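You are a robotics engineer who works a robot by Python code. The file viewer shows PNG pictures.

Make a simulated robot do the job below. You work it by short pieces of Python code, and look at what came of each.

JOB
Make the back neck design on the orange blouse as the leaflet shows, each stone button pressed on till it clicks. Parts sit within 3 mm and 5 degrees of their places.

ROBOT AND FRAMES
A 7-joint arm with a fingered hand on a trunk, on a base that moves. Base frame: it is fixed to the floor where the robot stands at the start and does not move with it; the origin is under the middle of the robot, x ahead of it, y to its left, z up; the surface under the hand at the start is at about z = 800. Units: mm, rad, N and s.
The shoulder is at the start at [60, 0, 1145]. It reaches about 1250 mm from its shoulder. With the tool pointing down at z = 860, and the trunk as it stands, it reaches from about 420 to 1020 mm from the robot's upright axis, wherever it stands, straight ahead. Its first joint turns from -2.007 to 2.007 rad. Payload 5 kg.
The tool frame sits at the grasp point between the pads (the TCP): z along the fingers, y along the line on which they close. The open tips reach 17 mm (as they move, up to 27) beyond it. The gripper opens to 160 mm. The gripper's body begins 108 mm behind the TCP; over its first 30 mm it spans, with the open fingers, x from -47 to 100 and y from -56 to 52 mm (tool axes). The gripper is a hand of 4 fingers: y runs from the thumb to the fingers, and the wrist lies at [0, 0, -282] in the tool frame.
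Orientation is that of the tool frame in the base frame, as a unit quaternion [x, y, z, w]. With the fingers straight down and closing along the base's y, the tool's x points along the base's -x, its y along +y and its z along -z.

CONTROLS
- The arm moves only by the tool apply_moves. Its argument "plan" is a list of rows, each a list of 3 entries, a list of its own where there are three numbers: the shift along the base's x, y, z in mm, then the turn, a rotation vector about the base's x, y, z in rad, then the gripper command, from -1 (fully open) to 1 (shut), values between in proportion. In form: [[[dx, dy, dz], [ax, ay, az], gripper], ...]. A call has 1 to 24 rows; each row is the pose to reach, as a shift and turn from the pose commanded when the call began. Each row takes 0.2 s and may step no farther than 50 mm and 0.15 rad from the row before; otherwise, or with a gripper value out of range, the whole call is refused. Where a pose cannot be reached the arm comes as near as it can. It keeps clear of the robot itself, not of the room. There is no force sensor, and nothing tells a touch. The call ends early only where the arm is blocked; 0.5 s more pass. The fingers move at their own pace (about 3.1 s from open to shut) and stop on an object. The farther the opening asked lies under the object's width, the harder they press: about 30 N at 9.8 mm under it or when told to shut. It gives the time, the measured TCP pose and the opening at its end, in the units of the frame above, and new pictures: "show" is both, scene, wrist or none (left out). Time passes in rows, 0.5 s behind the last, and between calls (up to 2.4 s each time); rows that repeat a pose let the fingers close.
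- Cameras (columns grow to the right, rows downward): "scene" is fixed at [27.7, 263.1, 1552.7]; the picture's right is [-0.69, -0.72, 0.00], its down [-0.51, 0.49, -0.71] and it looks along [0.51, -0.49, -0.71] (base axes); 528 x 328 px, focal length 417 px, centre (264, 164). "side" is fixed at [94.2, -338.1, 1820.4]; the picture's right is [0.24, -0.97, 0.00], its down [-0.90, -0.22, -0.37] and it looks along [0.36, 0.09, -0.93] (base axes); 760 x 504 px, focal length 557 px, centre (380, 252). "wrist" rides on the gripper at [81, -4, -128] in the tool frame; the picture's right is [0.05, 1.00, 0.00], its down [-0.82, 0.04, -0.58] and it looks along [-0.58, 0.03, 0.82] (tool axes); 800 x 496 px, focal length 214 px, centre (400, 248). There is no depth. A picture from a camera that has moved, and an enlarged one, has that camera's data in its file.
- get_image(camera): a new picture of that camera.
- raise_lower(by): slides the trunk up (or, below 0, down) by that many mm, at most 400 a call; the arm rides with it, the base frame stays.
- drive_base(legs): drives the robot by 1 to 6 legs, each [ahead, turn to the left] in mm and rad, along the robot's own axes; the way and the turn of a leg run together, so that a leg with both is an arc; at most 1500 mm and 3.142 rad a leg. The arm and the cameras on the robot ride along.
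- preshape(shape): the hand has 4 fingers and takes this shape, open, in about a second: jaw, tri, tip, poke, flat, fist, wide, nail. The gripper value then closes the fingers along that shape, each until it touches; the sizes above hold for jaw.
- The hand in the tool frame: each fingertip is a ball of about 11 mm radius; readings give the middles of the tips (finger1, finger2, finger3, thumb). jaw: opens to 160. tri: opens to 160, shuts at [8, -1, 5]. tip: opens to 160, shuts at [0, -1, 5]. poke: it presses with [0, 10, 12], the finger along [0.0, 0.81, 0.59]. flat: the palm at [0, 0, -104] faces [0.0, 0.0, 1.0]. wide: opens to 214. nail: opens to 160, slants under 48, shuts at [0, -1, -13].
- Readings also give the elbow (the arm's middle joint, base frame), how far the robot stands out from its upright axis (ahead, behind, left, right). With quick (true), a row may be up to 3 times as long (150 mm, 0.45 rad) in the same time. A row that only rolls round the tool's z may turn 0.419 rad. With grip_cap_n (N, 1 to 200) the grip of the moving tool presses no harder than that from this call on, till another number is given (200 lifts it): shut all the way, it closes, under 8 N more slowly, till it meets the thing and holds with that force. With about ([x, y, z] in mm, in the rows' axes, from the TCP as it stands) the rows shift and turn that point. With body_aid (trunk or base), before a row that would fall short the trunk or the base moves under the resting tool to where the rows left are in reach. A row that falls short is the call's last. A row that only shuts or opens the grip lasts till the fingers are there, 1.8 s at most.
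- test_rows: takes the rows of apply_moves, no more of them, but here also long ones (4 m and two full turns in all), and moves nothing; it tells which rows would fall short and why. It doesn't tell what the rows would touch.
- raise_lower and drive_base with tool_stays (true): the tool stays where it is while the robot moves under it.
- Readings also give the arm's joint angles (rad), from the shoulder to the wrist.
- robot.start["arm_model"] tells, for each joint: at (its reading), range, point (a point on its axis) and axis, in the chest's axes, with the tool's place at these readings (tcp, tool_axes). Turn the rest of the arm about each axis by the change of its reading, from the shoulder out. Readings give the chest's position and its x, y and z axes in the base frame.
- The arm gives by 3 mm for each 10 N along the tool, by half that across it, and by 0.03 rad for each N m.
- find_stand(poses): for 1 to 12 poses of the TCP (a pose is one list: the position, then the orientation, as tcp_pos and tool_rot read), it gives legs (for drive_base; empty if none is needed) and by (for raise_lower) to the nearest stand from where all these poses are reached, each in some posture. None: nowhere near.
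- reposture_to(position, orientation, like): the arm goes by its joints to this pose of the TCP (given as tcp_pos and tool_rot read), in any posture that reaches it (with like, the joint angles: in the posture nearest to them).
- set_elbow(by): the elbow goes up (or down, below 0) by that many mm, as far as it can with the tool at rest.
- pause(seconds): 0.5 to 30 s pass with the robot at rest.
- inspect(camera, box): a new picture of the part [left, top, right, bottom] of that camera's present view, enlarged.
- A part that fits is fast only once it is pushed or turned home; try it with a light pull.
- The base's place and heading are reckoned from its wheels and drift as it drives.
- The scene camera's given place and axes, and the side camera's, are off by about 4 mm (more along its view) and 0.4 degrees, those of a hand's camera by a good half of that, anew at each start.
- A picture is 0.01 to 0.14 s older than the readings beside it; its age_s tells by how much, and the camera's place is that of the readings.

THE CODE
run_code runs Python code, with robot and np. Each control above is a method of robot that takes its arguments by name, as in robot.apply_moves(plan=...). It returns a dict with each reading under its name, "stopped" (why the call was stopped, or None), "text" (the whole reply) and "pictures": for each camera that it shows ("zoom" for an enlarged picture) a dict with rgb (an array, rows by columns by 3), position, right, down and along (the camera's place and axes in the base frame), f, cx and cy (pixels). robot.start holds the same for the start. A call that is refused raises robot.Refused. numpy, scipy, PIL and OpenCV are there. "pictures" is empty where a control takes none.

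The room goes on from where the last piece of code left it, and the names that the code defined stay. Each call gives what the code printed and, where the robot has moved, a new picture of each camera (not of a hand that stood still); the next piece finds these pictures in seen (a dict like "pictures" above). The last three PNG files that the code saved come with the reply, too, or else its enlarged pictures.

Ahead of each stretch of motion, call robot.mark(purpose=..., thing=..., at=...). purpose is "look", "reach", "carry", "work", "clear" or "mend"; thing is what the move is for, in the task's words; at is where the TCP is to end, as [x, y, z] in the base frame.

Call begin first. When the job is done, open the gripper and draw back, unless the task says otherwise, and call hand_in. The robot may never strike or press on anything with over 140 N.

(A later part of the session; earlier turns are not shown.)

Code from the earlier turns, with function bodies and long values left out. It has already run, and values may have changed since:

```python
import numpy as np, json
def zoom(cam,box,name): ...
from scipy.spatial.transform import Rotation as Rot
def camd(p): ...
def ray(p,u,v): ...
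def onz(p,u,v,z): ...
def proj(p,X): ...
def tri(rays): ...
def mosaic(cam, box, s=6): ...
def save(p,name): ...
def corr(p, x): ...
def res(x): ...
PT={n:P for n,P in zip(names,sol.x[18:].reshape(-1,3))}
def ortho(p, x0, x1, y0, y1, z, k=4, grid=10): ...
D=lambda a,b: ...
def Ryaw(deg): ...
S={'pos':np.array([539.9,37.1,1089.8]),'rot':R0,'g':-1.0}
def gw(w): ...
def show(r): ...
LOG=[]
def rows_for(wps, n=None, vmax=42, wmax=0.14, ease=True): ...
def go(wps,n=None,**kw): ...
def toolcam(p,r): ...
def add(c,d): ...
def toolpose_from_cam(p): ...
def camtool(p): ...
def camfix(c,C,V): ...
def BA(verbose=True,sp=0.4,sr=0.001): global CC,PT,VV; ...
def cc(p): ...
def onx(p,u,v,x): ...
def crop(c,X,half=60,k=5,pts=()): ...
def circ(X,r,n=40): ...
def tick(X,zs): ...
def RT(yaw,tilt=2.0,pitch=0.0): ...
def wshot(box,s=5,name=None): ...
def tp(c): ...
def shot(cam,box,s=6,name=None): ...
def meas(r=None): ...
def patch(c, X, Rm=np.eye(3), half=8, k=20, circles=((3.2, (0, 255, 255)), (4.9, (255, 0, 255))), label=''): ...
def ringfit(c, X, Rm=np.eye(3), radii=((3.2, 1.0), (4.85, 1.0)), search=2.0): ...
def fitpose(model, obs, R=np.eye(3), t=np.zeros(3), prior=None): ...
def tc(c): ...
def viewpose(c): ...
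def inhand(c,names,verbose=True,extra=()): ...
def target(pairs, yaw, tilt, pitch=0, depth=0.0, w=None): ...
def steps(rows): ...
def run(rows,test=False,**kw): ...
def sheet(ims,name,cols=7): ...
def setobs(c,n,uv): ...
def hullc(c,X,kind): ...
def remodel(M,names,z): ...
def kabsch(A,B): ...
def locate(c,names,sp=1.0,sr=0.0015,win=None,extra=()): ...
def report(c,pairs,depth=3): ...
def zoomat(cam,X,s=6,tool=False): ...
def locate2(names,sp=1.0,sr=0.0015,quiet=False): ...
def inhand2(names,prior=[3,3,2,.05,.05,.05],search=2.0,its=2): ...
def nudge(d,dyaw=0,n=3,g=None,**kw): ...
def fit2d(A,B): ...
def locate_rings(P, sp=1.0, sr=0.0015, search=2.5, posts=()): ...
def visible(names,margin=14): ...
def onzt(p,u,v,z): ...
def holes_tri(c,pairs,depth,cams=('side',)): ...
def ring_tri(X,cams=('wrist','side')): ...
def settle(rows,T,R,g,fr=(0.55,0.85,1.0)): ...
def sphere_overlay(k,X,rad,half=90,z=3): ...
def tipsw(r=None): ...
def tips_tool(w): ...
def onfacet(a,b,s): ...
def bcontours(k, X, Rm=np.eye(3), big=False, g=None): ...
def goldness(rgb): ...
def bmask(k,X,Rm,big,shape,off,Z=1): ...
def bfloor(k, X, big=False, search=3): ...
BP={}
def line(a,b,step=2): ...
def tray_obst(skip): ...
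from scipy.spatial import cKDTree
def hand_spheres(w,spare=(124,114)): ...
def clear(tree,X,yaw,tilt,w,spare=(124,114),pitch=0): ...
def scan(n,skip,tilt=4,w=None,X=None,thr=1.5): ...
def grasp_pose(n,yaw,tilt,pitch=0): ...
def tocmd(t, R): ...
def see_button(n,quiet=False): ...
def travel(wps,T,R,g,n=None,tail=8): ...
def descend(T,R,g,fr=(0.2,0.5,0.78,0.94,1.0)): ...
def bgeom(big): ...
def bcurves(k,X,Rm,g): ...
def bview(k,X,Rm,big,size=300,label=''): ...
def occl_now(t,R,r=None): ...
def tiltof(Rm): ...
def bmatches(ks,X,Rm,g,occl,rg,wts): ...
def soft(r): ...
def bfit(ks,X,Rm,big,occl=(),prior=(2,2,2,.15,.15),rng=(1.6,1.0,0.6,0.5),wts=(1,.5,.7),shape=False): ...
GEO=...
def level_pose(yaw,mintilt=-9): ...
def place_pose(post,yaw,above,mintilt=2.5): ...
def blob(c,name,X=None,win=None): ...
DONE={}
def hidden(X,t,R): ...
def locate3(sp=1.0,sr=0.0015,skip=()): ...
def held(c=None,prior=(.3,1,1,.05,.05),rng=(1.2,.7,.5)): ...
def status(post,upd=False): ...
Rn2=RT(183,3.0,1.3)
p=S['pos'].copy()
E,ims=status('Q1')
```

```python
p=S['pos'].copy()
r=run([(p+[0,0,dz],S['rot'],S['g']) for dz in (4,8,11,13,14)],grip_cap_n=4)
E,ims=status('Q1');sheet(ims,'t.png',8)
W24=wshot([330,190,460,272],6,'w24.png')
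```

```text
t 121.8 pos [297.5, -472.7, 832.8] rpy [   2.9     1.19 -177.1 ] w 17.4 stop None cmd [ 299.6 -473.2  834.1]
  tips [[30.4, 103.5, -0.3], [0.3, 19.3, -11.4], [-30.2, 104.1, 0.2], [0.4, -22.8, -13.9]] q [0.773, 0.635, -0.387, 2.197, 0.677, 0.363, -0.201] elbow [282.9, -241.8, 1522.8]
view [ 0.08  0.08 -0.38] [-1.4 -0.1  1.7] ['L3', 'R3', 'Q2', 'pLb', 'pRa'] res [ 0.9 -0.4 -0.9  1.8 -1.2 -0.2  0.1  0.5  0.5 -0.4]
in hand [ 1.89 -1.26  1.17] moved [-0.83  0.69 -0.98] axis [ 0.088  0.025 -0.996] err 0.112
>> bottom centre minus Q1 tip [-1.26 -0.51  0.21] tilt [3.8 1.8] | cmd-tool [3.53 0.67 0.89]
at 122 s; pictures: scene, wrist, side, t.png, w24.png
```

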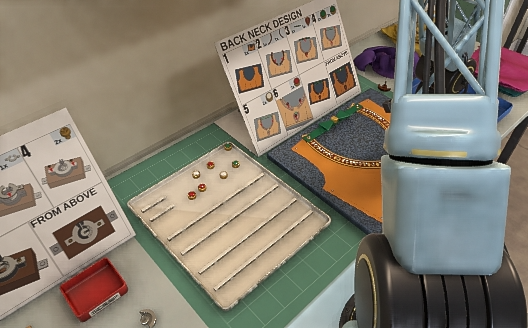

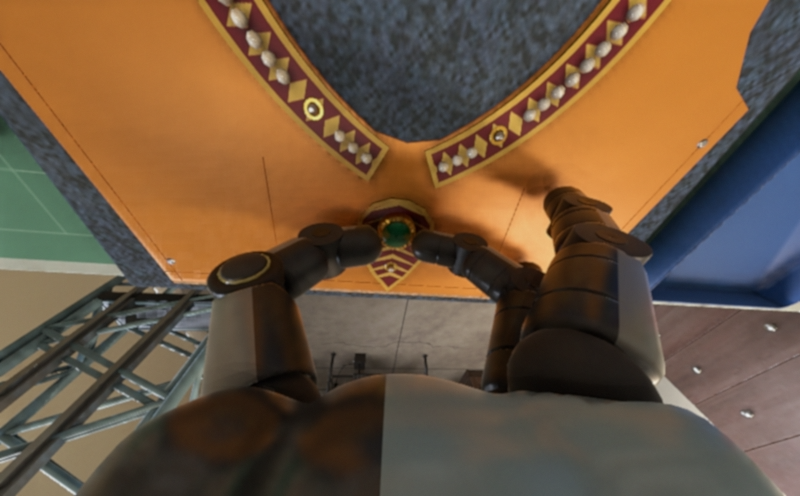

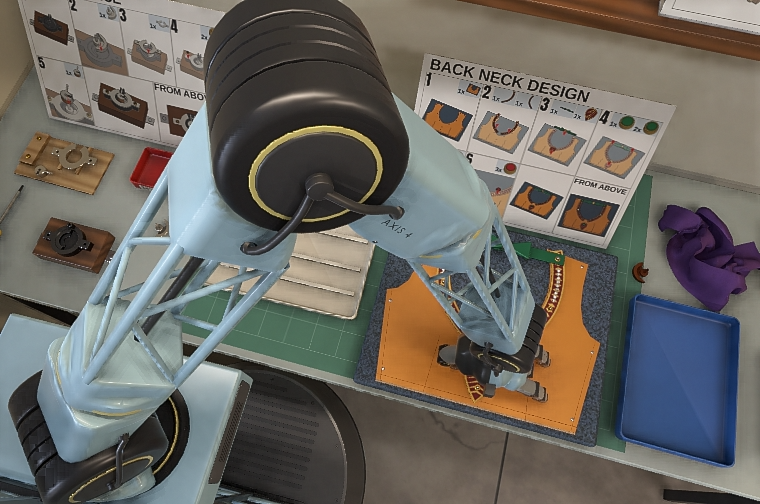

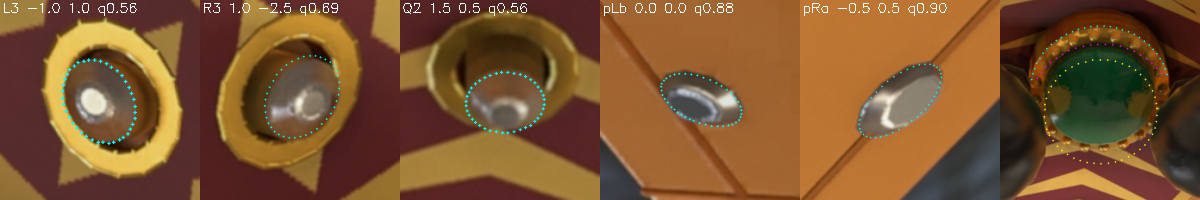

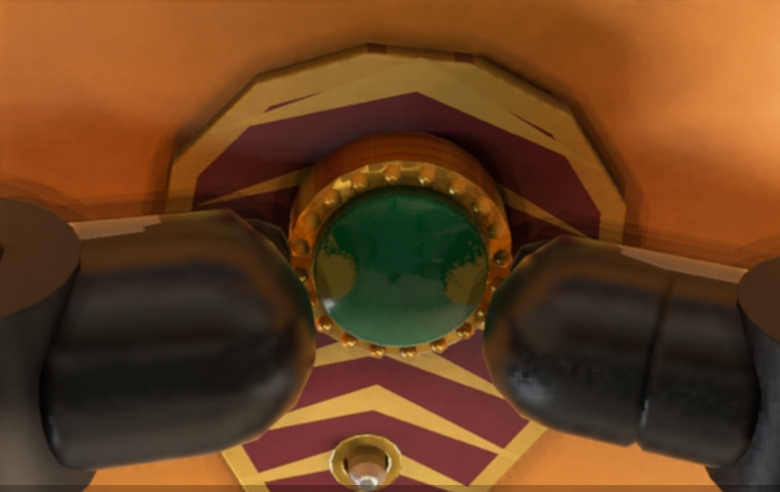

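```python
names=['RT','gw','run','rows_for','go','nudge','settle','steps','travel','descend','tocmd','grasp_pose','see_button','bfloor','bfit','bview','occl_now','tiltof','level_pose','place_pose','held','status','locate3','locate_rings','ringfit','ring_tri','viewpose','tipsw','zoomat','wshot','shot','cc','tc','proj','onz','tri','ray','ortho','sheet','save','scan','clear','tray_obst','visible']
print(GEO)
save(robot.get_image(camera='side')['pictures']['side'],'side.png')
save(robot.get_image(camera='wrist')['pictures']['wrist'],'wrist.png')
c=wshot([330,190,460,272],6,'w2.png')
```

```text
{True: {'R': 12.85, 'H': 8.2, 'rs': 9.95, 'prof': [(1, 0), (1, 1.9), (0.94, 2.4), (0.6, 2.9), (0, 3.1)]}, False: {'R': 9.85, 'H': 8.4, 'rs': 7.45, 'prof': [(1, 0), (1, 0.43), (0.92, 1.47), (0.7, 2.43), (0.4, 3.04), (0, 3.3)]}}
at 122 s; pictures: side.png, wrist.png, w2.png
```

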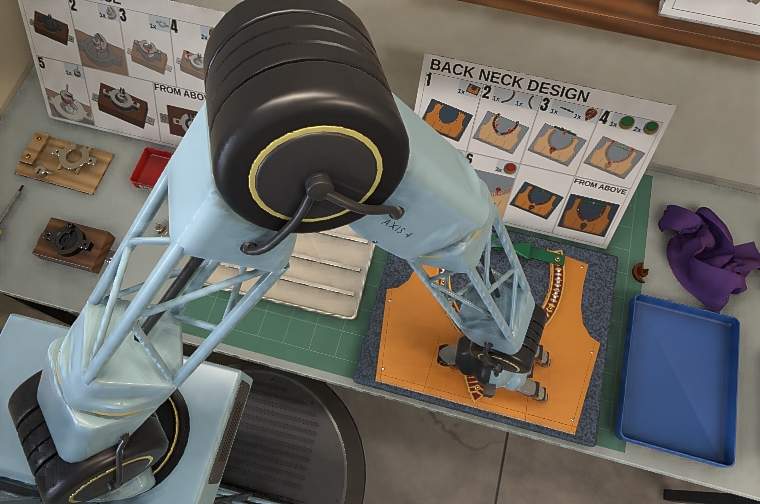

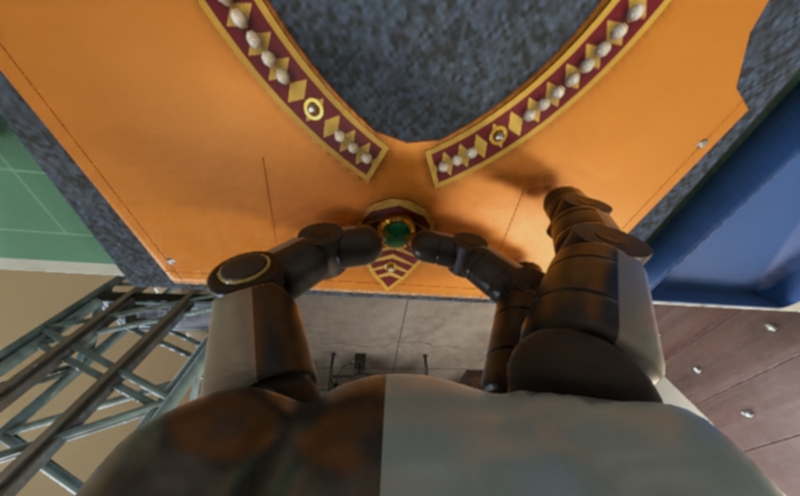

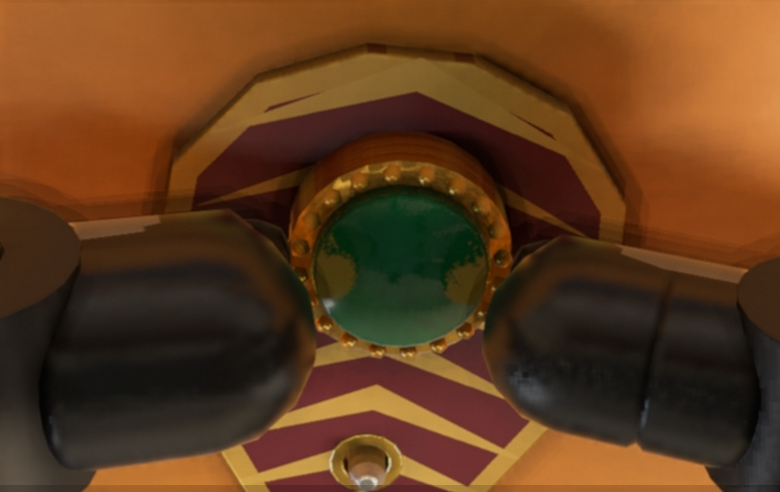

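```python
robot.mark(purpose='clear',thing='large green stone button',at=[297.5,-472.7,845])
r=run([(S['pos'],S['rot'],gw(30)),(S['pos']+[0,0,3],S['rot'],gw(30)),(S['pos']+[0,0,10],S['rot'],gw(30))])
DONE['Q1']=True;HB={}
def seated(post,big=False,wrist=True,cams=('side','scene'),z0=-4):
    Xb=PT[post]+[0,0,z0];ks=[];oc=()
    if wrist:
        c,_=locate3(skip=[post]);z=zoomat('wrist',Xb+[0,0,5]);ks.append(cc(z));oc=occl_now(*viewpose(z))
    ks+=[cc(zoomat(cm,Xb+[0,0,5])) for cm in cams]
    X,Rm,e=bfit(ks,Xb,np.eye(3),big,oc)
    print(post,'bottom minus tip',(X-PT[post]).round(2),'tilt',tiltof(Rm),'err',round(e,3))
    return X,Rm,[bview(k,X,Rm,big) for k in ks]
X,Rm,ims=seated('Q1',True);sheet(ims,'a.png')
c=wshot([330,170,460,252],6,'w2.png')
```

```text
t 123.9 pos [298.4, -472.3, 844.5] rpy [   2.9    1.3 -177.1] w 29.5 stop None cmd [ 299.6 -473.2  844.1]
  tips [[29.6, 119.9, -10.3], [0.2, 24.5, -10.5], [-30.1, 125.4, -14.8], [-0.3, -27.9, -14.5]] q [0.754, 0.618, -0.408, 2.199, 0.66, 0.382, -0.183] elbow [285.0, -232.5, 1528.4]
view [-1.09 -0.38  0.08] [-0.3 -0.5 -0.2] ['L3', 'R3', 'Q2', 'pLa', 'pLb', 'pRa'] res [ 0.3 -0.2 -0.1  0.8 -1.2  0.7 -0.1 -0.2  0.7 -0.   0.  -0.6]
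Q1 bottom minus tip [ 0.44 -0.12 -3.6 ] tilt [1.1 1.4] err 0.075
at 124 s; pictures: scene, wrist, side, a.png, w2.png
```

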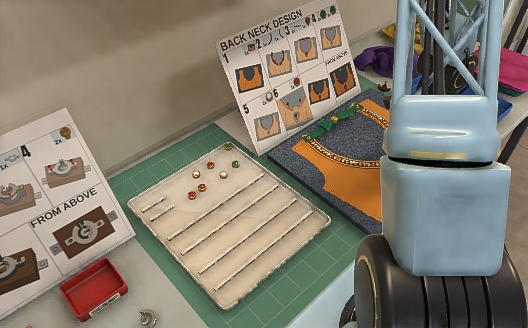

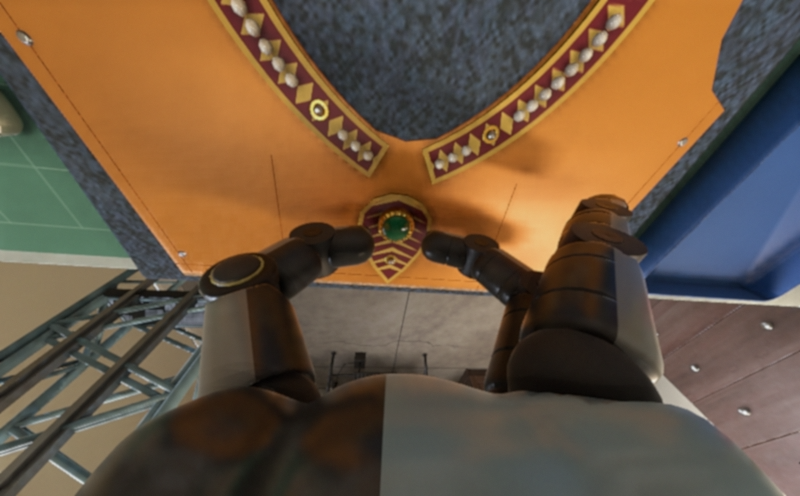

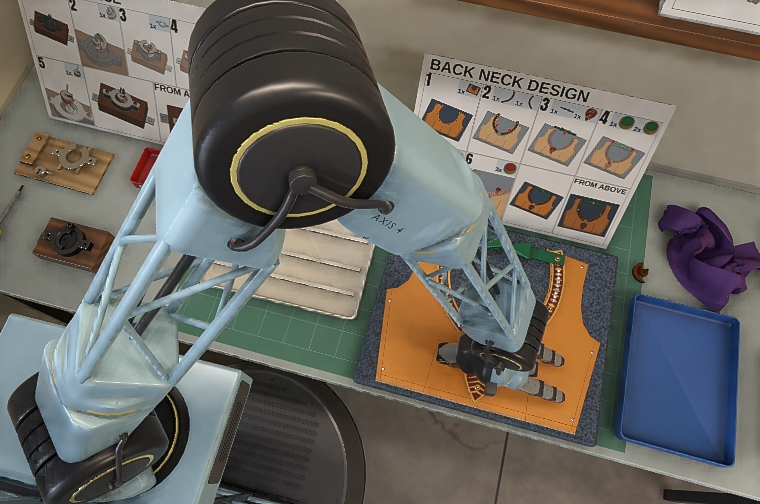

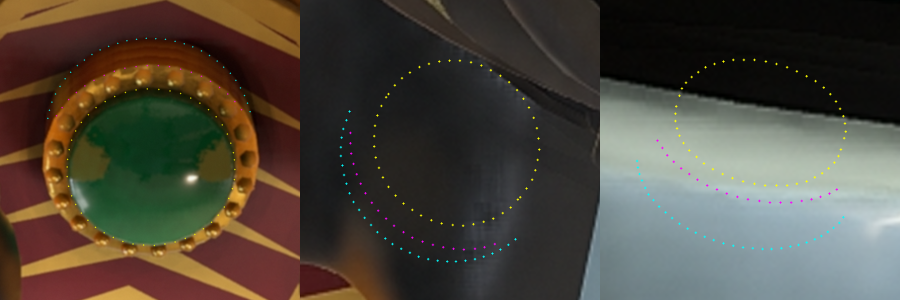

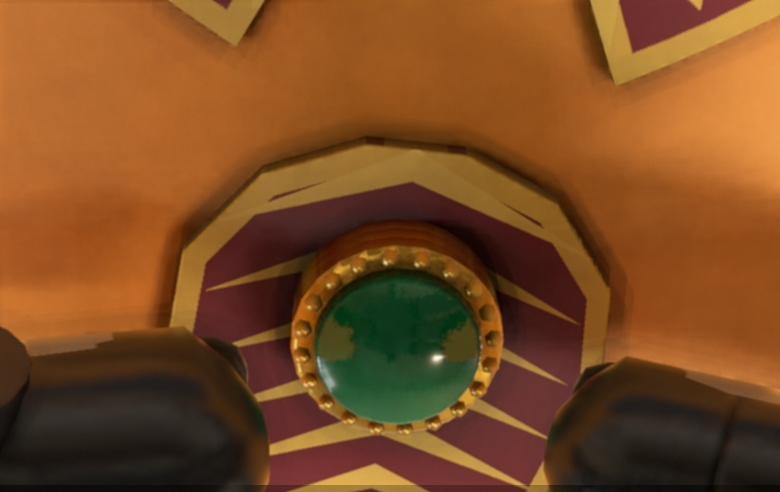

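```python
zG=zoomat('wrist',PT['Q1']+[0,0,1]);kG=cc(zG)
X,Rm,e=bfit([kG],PT['Q1']+[0,0,-4],np.eye(3),True,occl_now(*viewpose(zG)),prior=(.3,.3,2,.05,.05));print((X-PT['Q1']).round(2),tiltof(Rm),e)
tree=cKDTree(tray_obst(['G','g1']))
for y in (240,245,250,255,260,270): print(y,clear(tree,np.r_[BP['g1'][:2],812.6],y,4,22))
t,R=grasp_pose('g1',255,4);T=tocmd(t,R);print(T)
wps=[(S['pos']+[6,6,36],S['rot'],gw(22)),(np.array([470,-330,905.]),RT(222,3.5),gw(22)),(T+[-8,-6,48],RT(253,4),gw(22))]
rows=settle(rows_for(wps+[(T+[0,0,23],R,gw(22))]),T+[0,0,15],R,gw(22));print(len(rows),steps(rows));run(rows[:24],test=True)
```

```text
[ 0.17 -0.01 -4.02] [1.7 0.3] 0.03709120533073586
240 {'thumb': 14.2, 'finger': 12.0, 'spare': -4.6, 'palm': 28.7, 'cam': 102.9}
245 {'thumb': 13.5, 'finger': 13.6, 'spare': 1.2, 'palm': 26.8, 'cam': 103.2}
250 {'thumb': 12.2, 'finger': 13.7, 'spare': 4.8, 'palm': 25.2, 'cam': 103.9}
255 {'thumb': 11.3, 'finger': 14.3, 'spare': 9.4, 'palm': 24.0, 'cam': 104.8}
260 {'thumb': 10.6, 'finger': 15.4, 'spare': 14.3, 'palm': 23.2, 'cam': 104.1}
270 {'thumb': 10.1, 'finger': 19.1, 'spare': 22.4, 'palm': 23.1, 'cam': 104.2}
[ 617.78038503 -190.03697968  806.45651709]
18 (np.float64(42.30636754556881), 0.11012371317080312)
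every row is in reach
fingertips at the last pose, as now bent (base frame): [[740.0, -191.0, 840.0], [640.0, -196.0, 834.0], [729.0, -250.0, 845.0], [589.0, -182.0, 833.0]]
at 124 s; pictures: scene, wrist, side, 891_zoom.png
```

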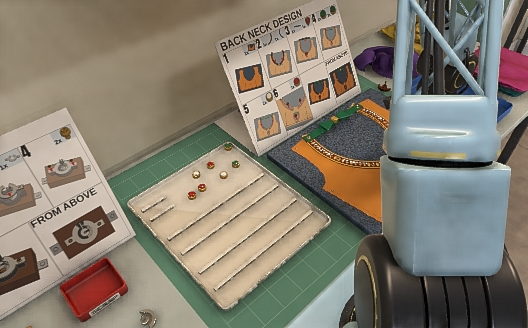

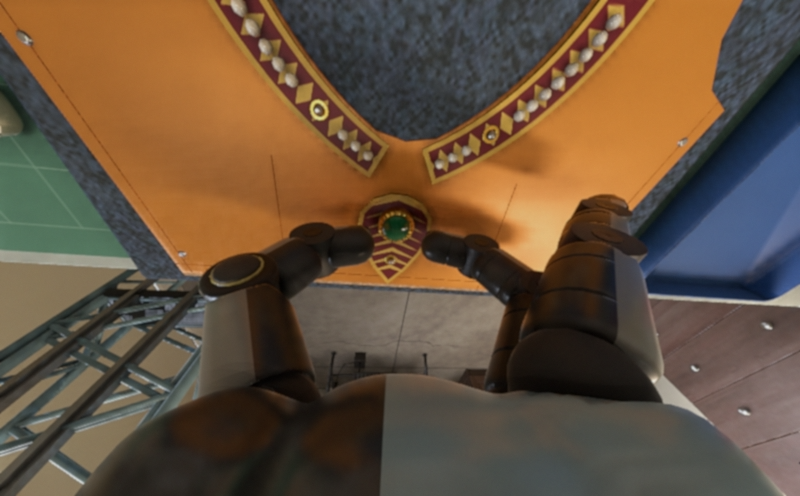

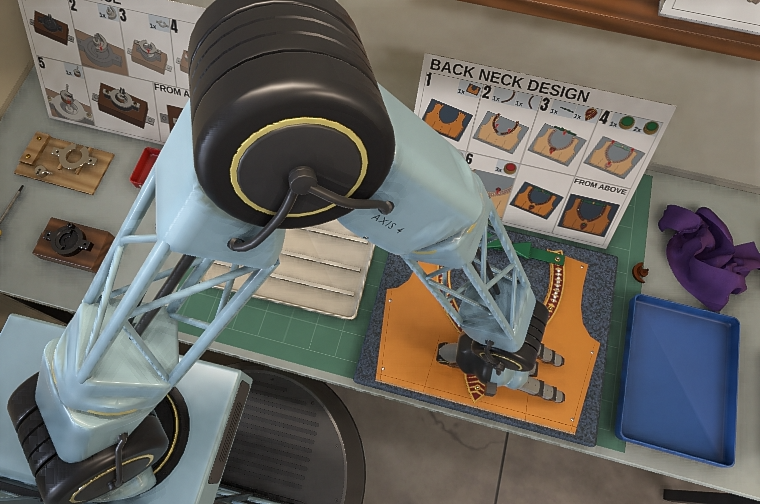

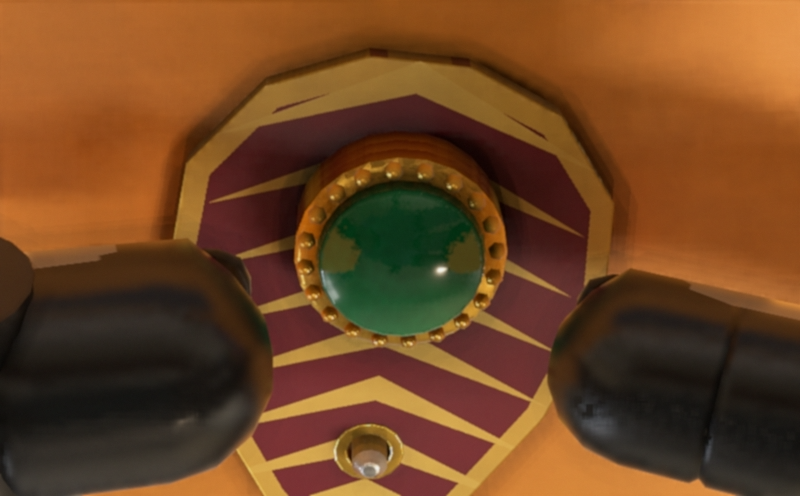

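```python
def blouse_obst(skip=()):
    O=[]
    for x in np.arange(230,578,4): O.append(line((x,-270,823.5),(x,-690,823.5),4))
    # borders as thick polylines at pearl height
    for pl in (['L1','L2','L3'],['R1','R2','R3']):
        P=[PT[n] for n in pl]+[PT[pl[-1]]+[-22,-30 if pl[0]=='L1' else 30,0]]
        for a,b in zip(P[:-1],P[1:]): O.append(line((a[0],a[1],832),(b[0],b[1],832),2))
    for dx in np.arange(-24,25,4):
        O.append(line((539+dx,-433,836.5),(536+dx,-524,836.5),3))
    for dx in np.arange(-10,11,4):
        O.append(line((537.6+dx,-468,842),(537.3+dx,-489,842),3));O.append(line((540+dx,-365,829.6),(535+dx,-592,829.6),3))
    for n in DONE:
        if n in skip: continue
        R_=bgeom(n=='Q1')['R'];P=PT[n];O+=[circ([P[0],P[1],P[2]+4.4],R_),circ([P[0],P[1],P[2]+6.8],R_-4.5),[[P[0],P[1],P[2]+7.7]]]
    for n in('pLs','pLa','pLb','pRs','pRa','pRb'): O.append([PT[n]+[0,0,1.5]])
    return np.vstack(O)
def pathclear(rows,skip,w=22,spare=(124,114),skipb=(),sub=3):
    tree=cKDTree(np.vstack([tray_obst(list(skip)),blouse_obst(skipb)]));C,r_,tag=hand_spheres(w,spare)
    P=[S['pos']]+[r[0] for r in rows];Rs=[S['rot']]+[r[1] for r in rows];out=[]
    for i in range(len(rows)):
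        best=(1e9,'')
        for a in np.arange(1,sub+1)/sub:
            R=Rot.from_rotvec((Rs[i+1]*Rs[i].inv()).as_rotvec()*a)*Rs[i];p=P[i]+(P[i+1]-P[i])*a;p=p-(tocmd(p,R)-p)
            d=tree.query(R.apply(C)+p)[0]-r_;j=d.argmin()
            if d[j]<best[0]: best=(round(float(d[j]),1),str(tag[j]))
        out.append('%d:%s%.0f'%(i,best[1][0],best[0]))
    print(' '.join(out))
GONE=['G']
t,R=grasp_pose('g1',262,4);T=tocmd(t,R)
wps=[(S['pos']+[6,14,34],RT(187,3,1),gw(22)),(np.array([440,-260,895.]),RT(235,3.5),gw(22)),(np.array([560,-185,872.]),RT(259,4),gw(22)),(T+[-6,0,42],R,gw(22))]
rows=settle(rows_for(wps+[(T+[0,0,23],R,gw(22))]),T+[0,0,15],R,gw(22));print(len(rows),steps(rows));run(rows[:24],test=True);pathclear(rows,GONE+['g1'])
```

```text
18 (np.float64(40.87672250638162), 0.12348014961285991)
every row is in reach
fingertips at the last pose, as now bent (base frame): [[739.0, -176.0, 840.0], [641.0, -193.0, 834.0], [735.0, -236.0, 845.0], [588.0, -185.0, 833.0]]
0:t18 1:f34 2:f47 3:s59 4:s62 5:s69 6:s66 7:s66 8:s63 9:s34 10:s17 11:s-6 12:s6 13:s13 14:s14 15:s15 16:s15 17:s15
at 124 s; pictures: scene, wrist, side
```

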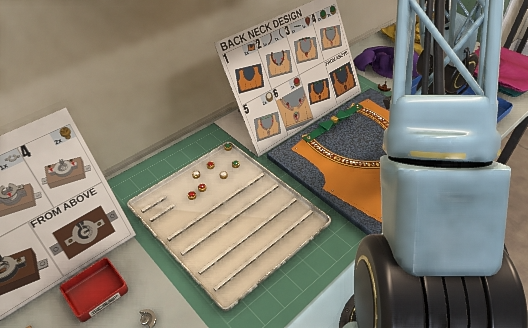

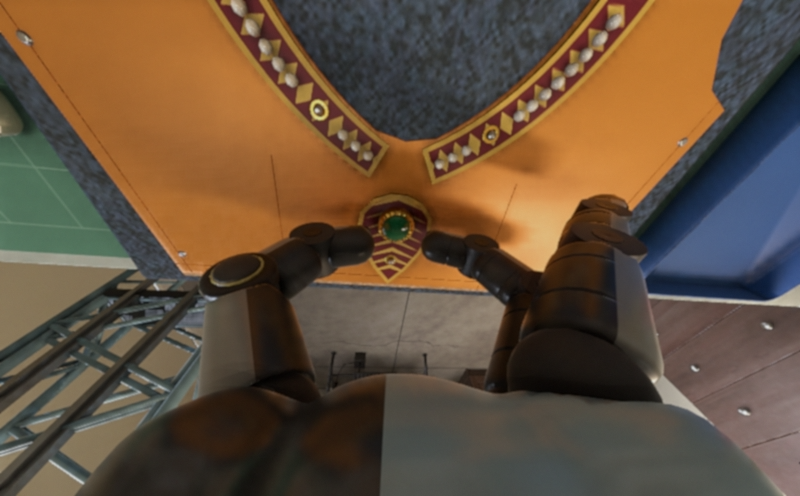

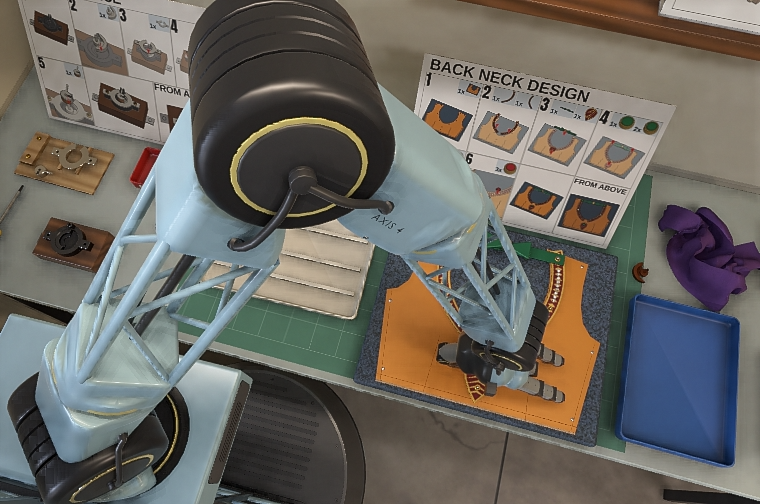

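```python
t,R=grasp_pose('g1',270,4);T=tocmd(t,R)
wps=[(S['pos']+[5,16,32],RT(188,3,1),gw(22)),(np.array([400,-265,890.]),RT(243,3.5),gw(22)),(np.array([510,-192,874.]),RT(269,4),gw(22)),(T+[-10,0,42],R,gw(22))]
rows=settle(rows_for(wps+[(T+[0,0,23],R,gw(22))]),T+[0,0,15],R,gw(22));print(len(rows),steps(rows));run(rows[:24],test=True);pathclear(rows,GONE+['g1'])
```

```text
20 (np.float64(40.22603569108499), 0.12477589081164951)
every row is in reach
fingertips at the last pose, as now bent (base frame): [[736.0, -159.0, 840.0], [641.0, -189.0, 834.0], [741.0, -219.0, 845.0], [588.0, -189.0, 833.0]]
0:f18 1:f33 2:f44 3:f55 4:s55 5:t64 6:s61 7:s61 8:s61 9:s68 10:s66 11:s42 12:s23 13:s20 14:s22 15:s23 16:s23 17:s23 18:t22 19:t21
at 124 s; pictures: scene, wrist, side
```

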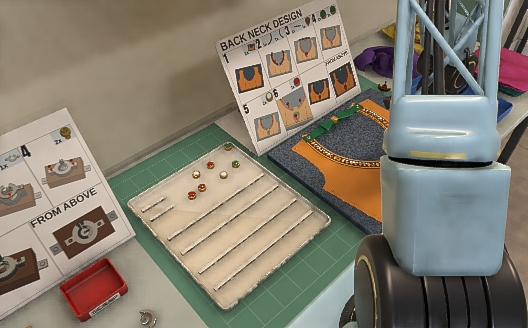

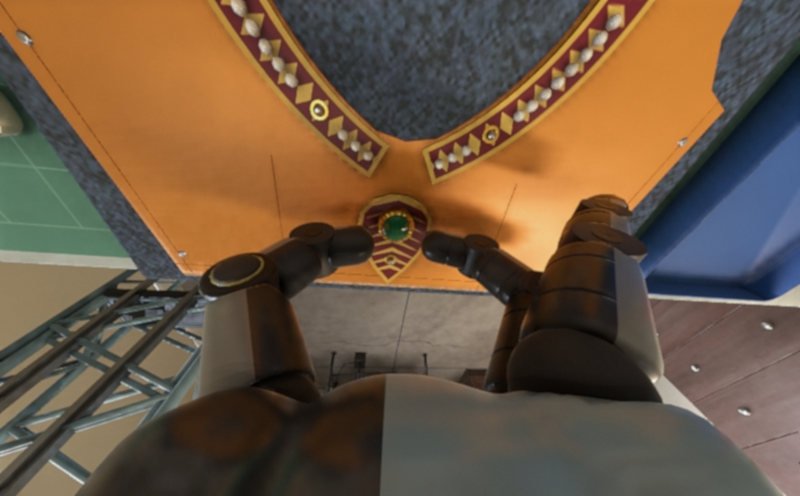

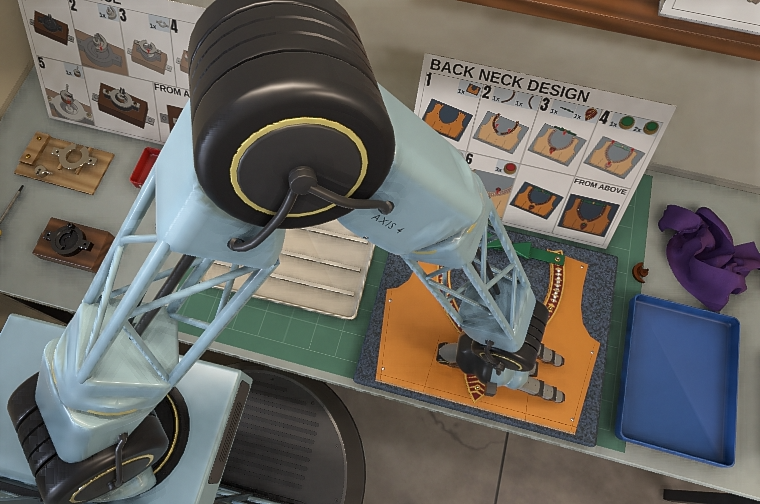

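```python
robot.mark(purpose='reach',thing='small green stone button',at=T.round(1).tolist())
r=run(rows)
z,X,Xt,im=see_button('g1')
kS=cc(zoomat('side',PT['Q1']))
X,Rm,e=bfit([kG,kS],PT['Q1']+[0,0,-4],np.eye(3),True,occl_now(*viewpose(zG),r=LOG[-2][3]));print('G',(X-PT['Q1']).round(2),tiltof(Rm),e)
sheet([im,bview(kG,X,Rm,True),bview(kS,X,Rm,True)],'a.png')
```

```text
t 128.2 pos [616.2, -189.7, 822.1] rpy [  4.05  -0.15 -90.41] w 21.9 stop None cmd [ 617.9 -189.6  821.5]
  tips [[29.9, 124.6, -14.5], [0.3, 21.0, -12.3], [-30.1, 125.4, -14.8], [0.1, -23.9, -14.0]] q [0.248, 0.677, -0.11, 2.059, 0.255, 0.351, -0.562] elbow [393.9, -87.4, 1505.9]
button cup edge centre in tool [ 1.19 -1.14  9.56] tool [ 616.57 -191.18  822.17] cmd [ 617.86 -189.59  821.46] seen-known [ 0.84 -0.05  0.  ]
G [ 0.2  -0.04 -4.03] [1.5 0.5] 0.047821692295070745
at 128 s; pictures: scene, wrist, side, a.png
```

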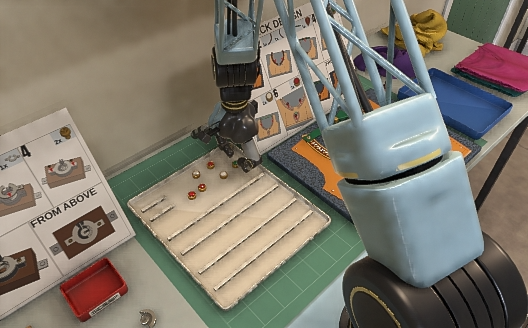

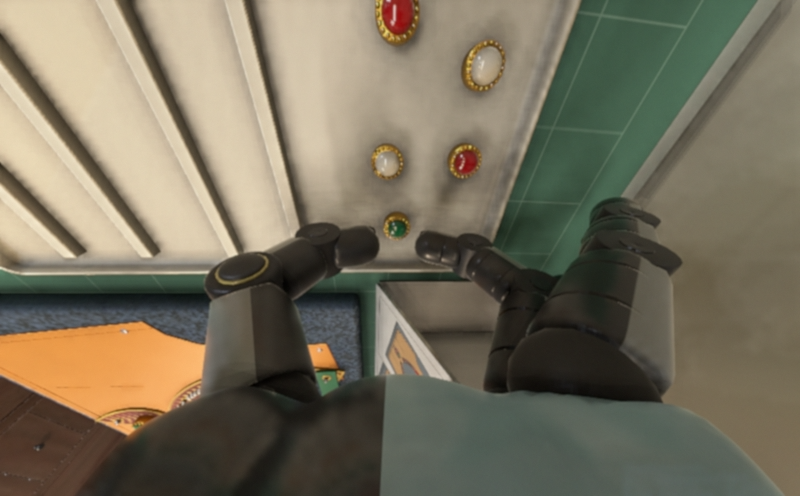

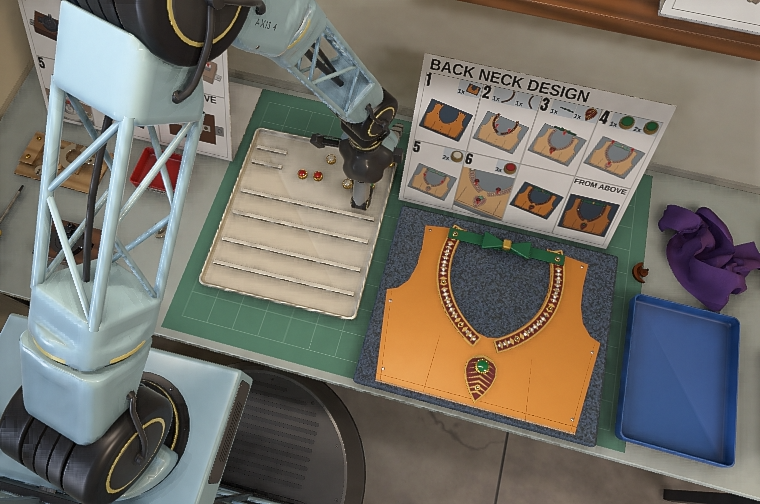

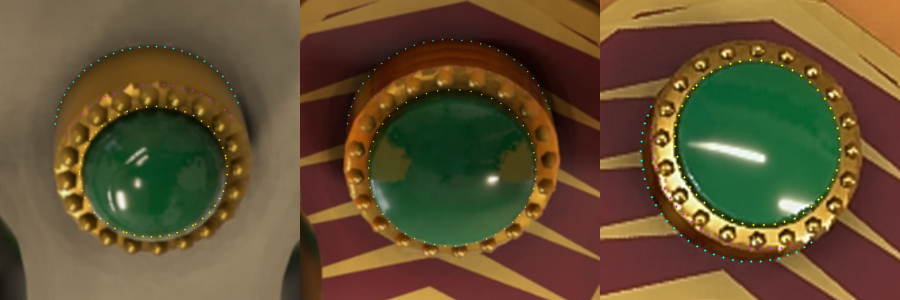

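```python
T2=T+[0.8,0.2,0]
r=descend(T2,R,gw(22))
z,X,Xt,im=see_button('g1')
c=wshot([330,190,460,272],6,'w2.png')
```

```text
t 129.4 pos [618.2, -190.4, 806.5] rpy [  4.05  -0.15 -90.41] w 21.9 stop None cmd [ 618.7 -189.4  806.5]
  tips [[29.9, 124.6, -14.5], [0.3, 21.0, -12.3], [-30.1, 125.4, -14.8], [0.1, -23.9, -14.0]] q [0.253, 0.705, -0.099, 2.051, 0.258, 0.33, -0.565] elbow [406.5, -91.3, 1498.6]
button cup edge centre in tool [ 0.9  -2.05 -5.28] tool [ 618.15 -191.5   807.43] cmd [ 618.66 -189.39  806.46] seen-known [ 0.49 -0.58  0.  ]
at 129 s; pictures: scene, wrist, side, w2.png
```

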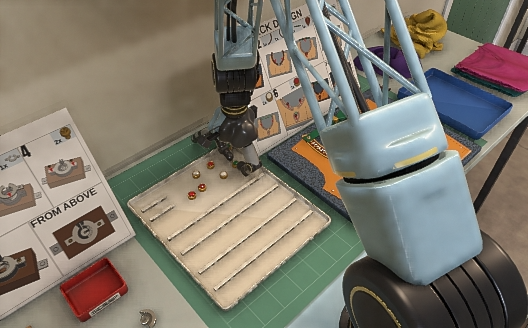

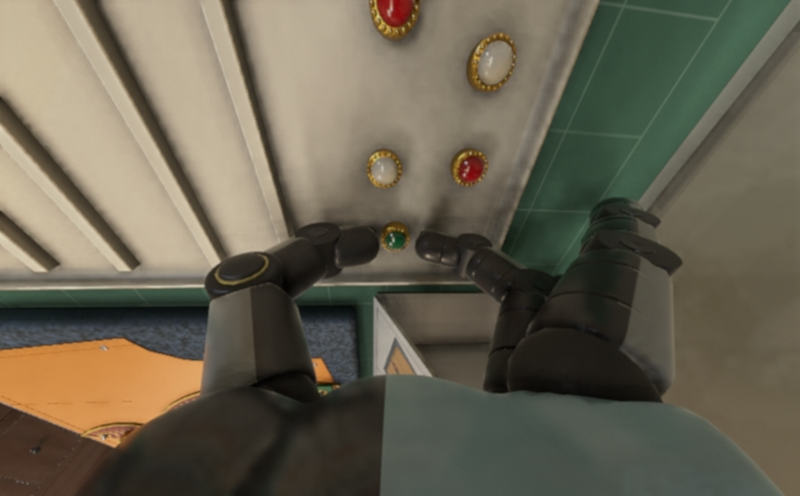

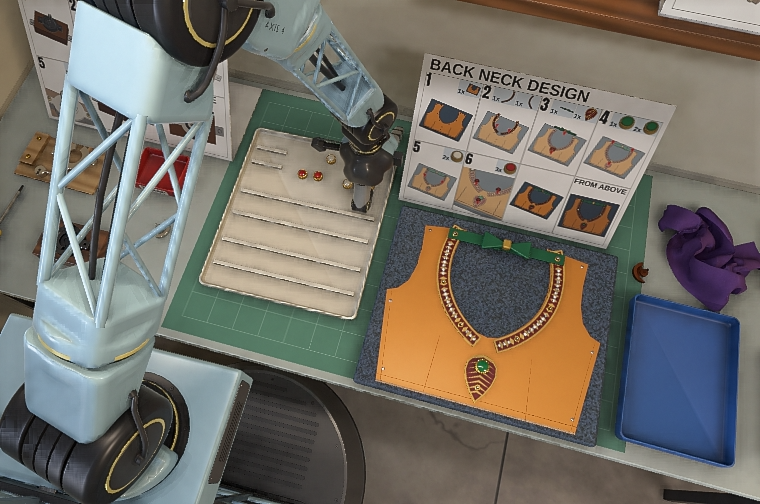

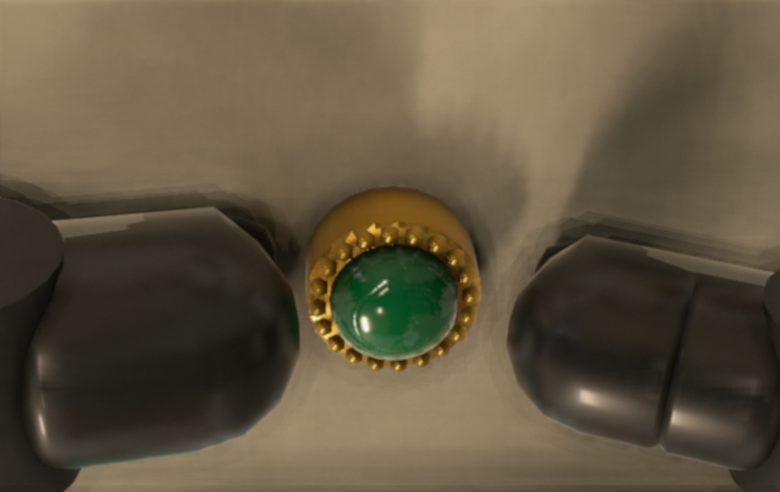

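```python
def pick(n,d=(0,0,0),lift=(3,9,17,27,38),cap=4):
    p=S['pos']+np.array(d,float);R=S['rot'];rows=[]
    if np.linalg.norm(d)>0.3: rows.append((p,R,S['g']))
    rows+=[(p,R,1.0)]*2+[(p+[0,0,h],R,1.0) for h in lift]
    return run(rows,grip_cap_n=cap)
def inhand(n,big=False,cams=('scene','side')):
    global HB
    z=zoomat('wrist',np.array([1.5,-1.5,-3.]),tool=True);t_,R_=viewpose(z)
    Xb=t_+R_@np.array([2,-1.7,1.6]);ks=[cc(z)]+[cc(zoomat(cm,Xb+[0,0,4])) for cm in cams]
    X,Rm,e=bfit(ks,Xb,np.eye(3),big,occl_now(t_,R_),rng=(2.2,1.6,1.0,0.6,0.5))
    HB={'X':R_.T@(X-t_),'R':R_.T@Rm,'big':big}
    print('in hand',HB['X'].round(2),'world tilt',tiltof(Rm),'err',round(e,3))
    return [bview(k,X,Rm,big) for k in ks]
r=pick('g1',(-0.4,-0.8,-1.0))
ims=inhand('g1',cams=());c=wshot([330,190,460,272],6,'w2.png')
t_,R_=viewpose(c);Xb=t_+R_@HB['X']
ims+=[bview(cc(zoomat(cm,Xb)),Xb,R_@HB['R'],False) for cm in('scene','side')];sheet(ims,'a.png')
```

```text
t 131.9 pos [617.2, -189.5, 843.9] rpy [ 3.970e+00 -8.000e-02 -8.992e+01] w 10.4 stop None cmd [ 618.3 -190.2  843.5]
  tips [[30.0, 105.5, -0.4], [0.4, 15.1, -11.4], [-30.7, 105.9, -1.8], [0.1, -20.4, -13.2]] q [0.241, 0.639, -0.117, 2.058, 0.241, 0.393, -0.555] elbow [381.1, -82.0, 1519.1]
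in hand [ 2.6  -2.37  1.66] world tilt [0.9 1.7] err 0.038
at 132 s; pictures: scene, wrist, side, w2.png, a.png
```

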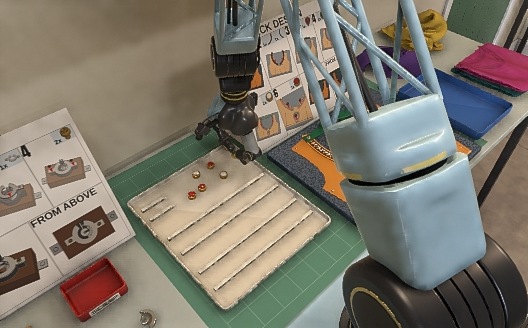

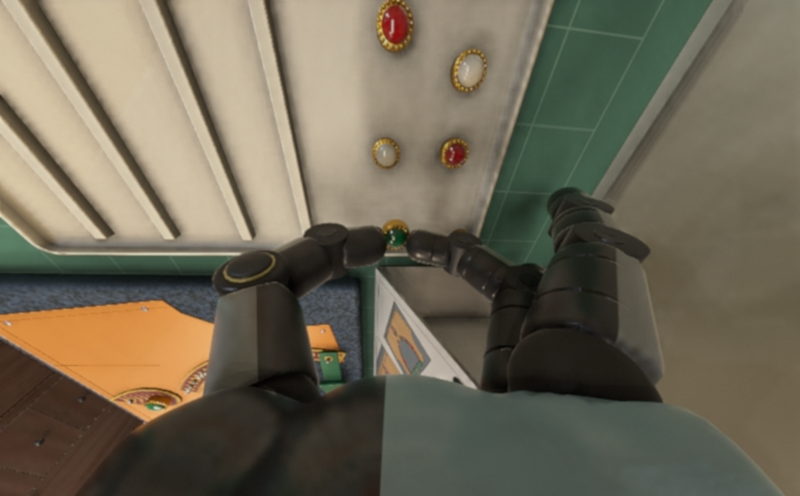

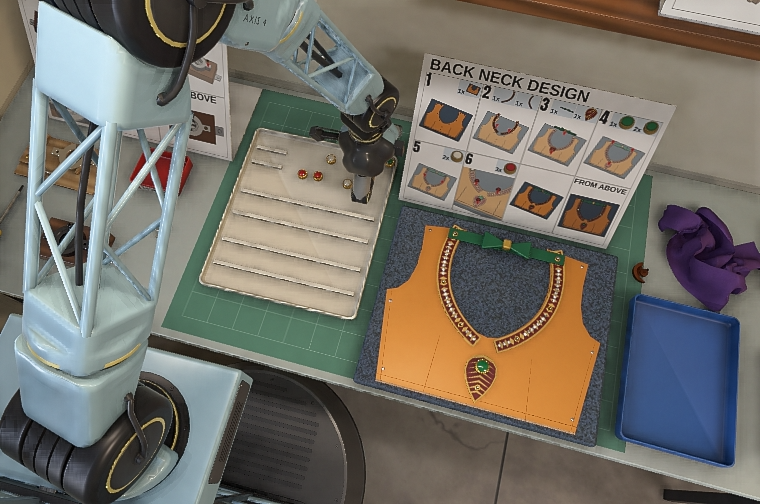

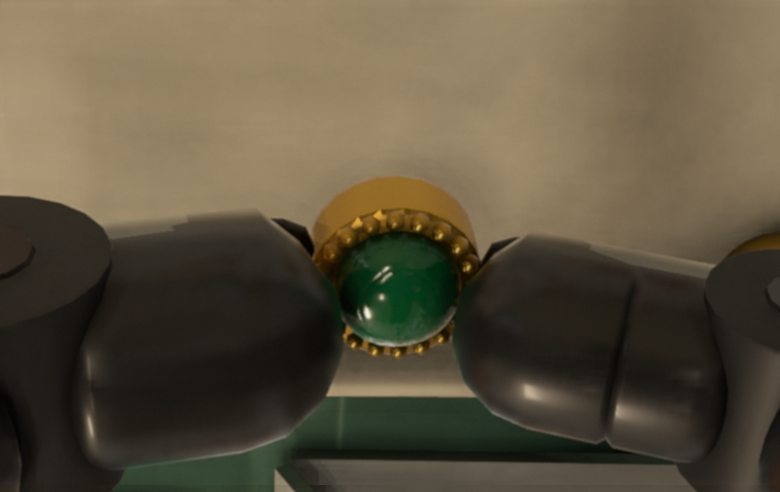

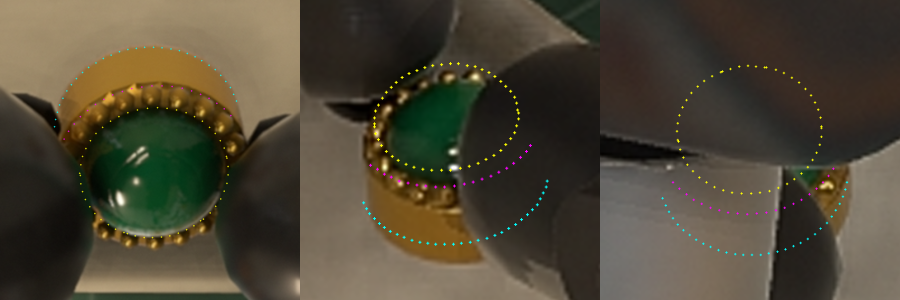

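```python
GONE=['G','g1']
t,Rn=place_pose('L1',138,4.0);T=tocmd(t,Rn);g=S['g']
wps=[(np.array([545,-190,868.]),RT(267,4),g),(np.array([490,-232,880.]),RT(232,4),g),(np.array([500,-325,880.]),RT(175,4),g),(T+[-5,6,24],Rot.from_euler('z',3,degrees=True)*Rn,g)]
rows=settle(rows_for(wps+[(T+[0,0,7],Rn,g)],n=21),T,Rn,g);print(len(rows),steps(rows));run(rows[:24],test=True);pathclear(rows,GONE,w=10.4,spare=(108,100))
```

```text
tilt,pitch 5.0 1.6 tool [ 536.8 -378.9  840.5]
24 (np.float64(32.45802643922537), 0.13093927158433627)
every row is in reach
fingertips at the last pose, as now bent (base frame): [[491.0, -476.0, 852.0], [529.0, -389.0, 853.0], [446.0, -437.0, 851.0], [553.0, -362.0, 853.0]]
0:s22 1:s20 2:s15 3:s6 4:s14 5:s28 6:s28 7:s35 8:s40 9:s45 10:s43 11:s43 12:s43 13:s43 14:s39 15:s38 16:s38 17:s37 18:s34 19:s30 20:s17 21:s14 22:t13 23:t12
at 132 s; pictures: scene, wrist, side
```

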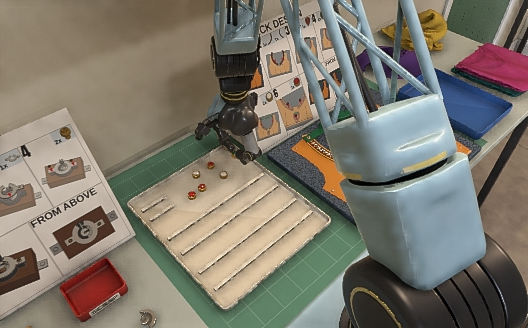

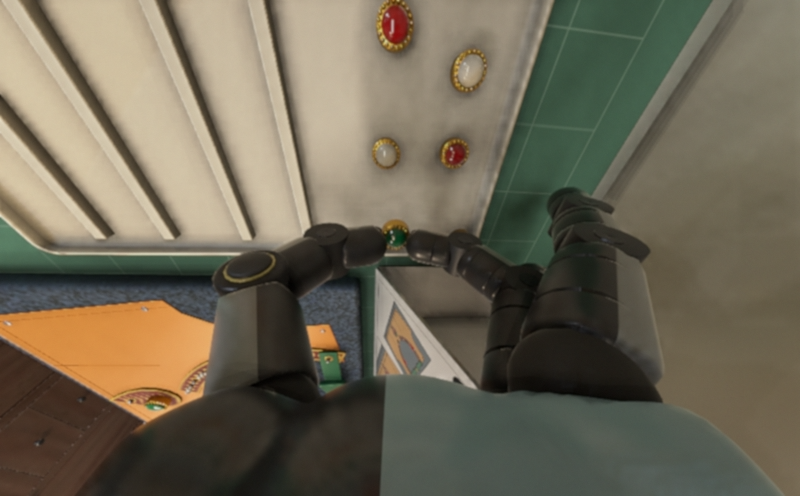

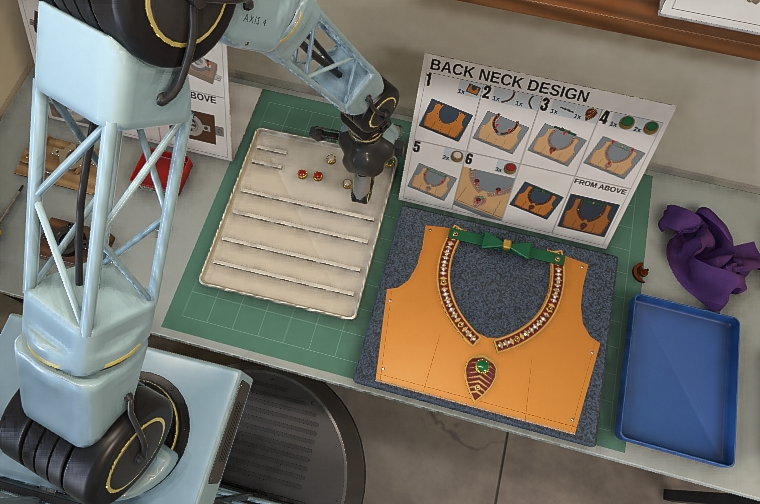

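```python
HB['R']=RT(0,4.3,0.3).as_matrix().T
t,Rn=place_pose('L1',138,4.0);T=tocmd(t,Rn);g=S['g']
wps=[(np.array([530,-187,868.]),RT(270,4),g),(np.array([480,-228,880.]),RT(234,4),g),(np.array([496,-325,880.]),RT(175,4),g),(T+[-5,6,24],Rot.from_euler('z',3,degrees=True)*Rn,g)]
rows=settle(rows_for(wps+[(T+[0,0,7],Rn,g)],n=21),T,Rn,g);print(len(rows),steps(rows));ok=run(rows[:24],test=True);pathclear(rows,GONE,w=10.4,spare=(108,100))
if ok and steps(rows)[1]<0.149:
    robot.mark(purpose='carry',thing='small green stone button',at=(T-[0,0,8]).round(1).tolist())
    r=run(rows)
    E,ims=status('L1');sheet(ims,'a.png');c=wshot([330,190,460,272],6,'w2.png')
```

```text
tilt,pitch 4.3 0.3 tool [ 536.8 -378.9  840.5]
24 (np.float64(34.9520540083006), 0.13620991795944212)
every row is in reach
fingertips at the last pose, as now bent (base frame): [[491.0, -476.0, 850.0], [529.0, -389.0, 853.0], [446.0, -437.0, 851.0], [553.0, -363.0, 853.0]]
0:s23 1:s24 2:s25 3:s19 4:s21 5:s38 6:s38 7:s41 8:s46 9:s48 10:s43 11:s43 12:s43 13:s45 14:s39 15:s38 16:s38 17:s36 18:s32 19:s28 20:s16 21:s13 22:s12 23:s12
t 137.1 pos [537.8, -378.9, 840.5] rpy [  4.12   0.47 138.14] w 10.4 stop None cmd [ 539.8 -379.2  840.8]
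  tips [[30.0, 105.5, -0.4], [0.4, 15.1, -11.4], [-30.7, 105.9, -1.8], [0.1, -20.4, -13.2]] q [0.052, 0.853, -0.761, 1.951, 0.817, 0.674, 0.997] elbow [454.6, -49.9, 1449.8]
view [ 0.16 -0.89  0.69] [-0.4  0.1 -0.2] ['L2', 'R2', 'pLa', 'pLb', 'pRb'] res [-0.1 -0.3  0.2  0.2 -0.6  0.   0.9 -0.  -0.1  0. ]
in hand [ 2.51 -2.4   1.85] moved [-0.09 -0.03  0.2 ] axis [ 0.033  0.106 -0.994] err 0.061
>> bottom centre minus L1 tip [ 0.61 -0.62  3.93] tilt [-0.2 -2.3] | cmd-tool [2.31 0.4  0.17]
at 137 s; pictures: scene, wrist, side, a.png, w2.png
```

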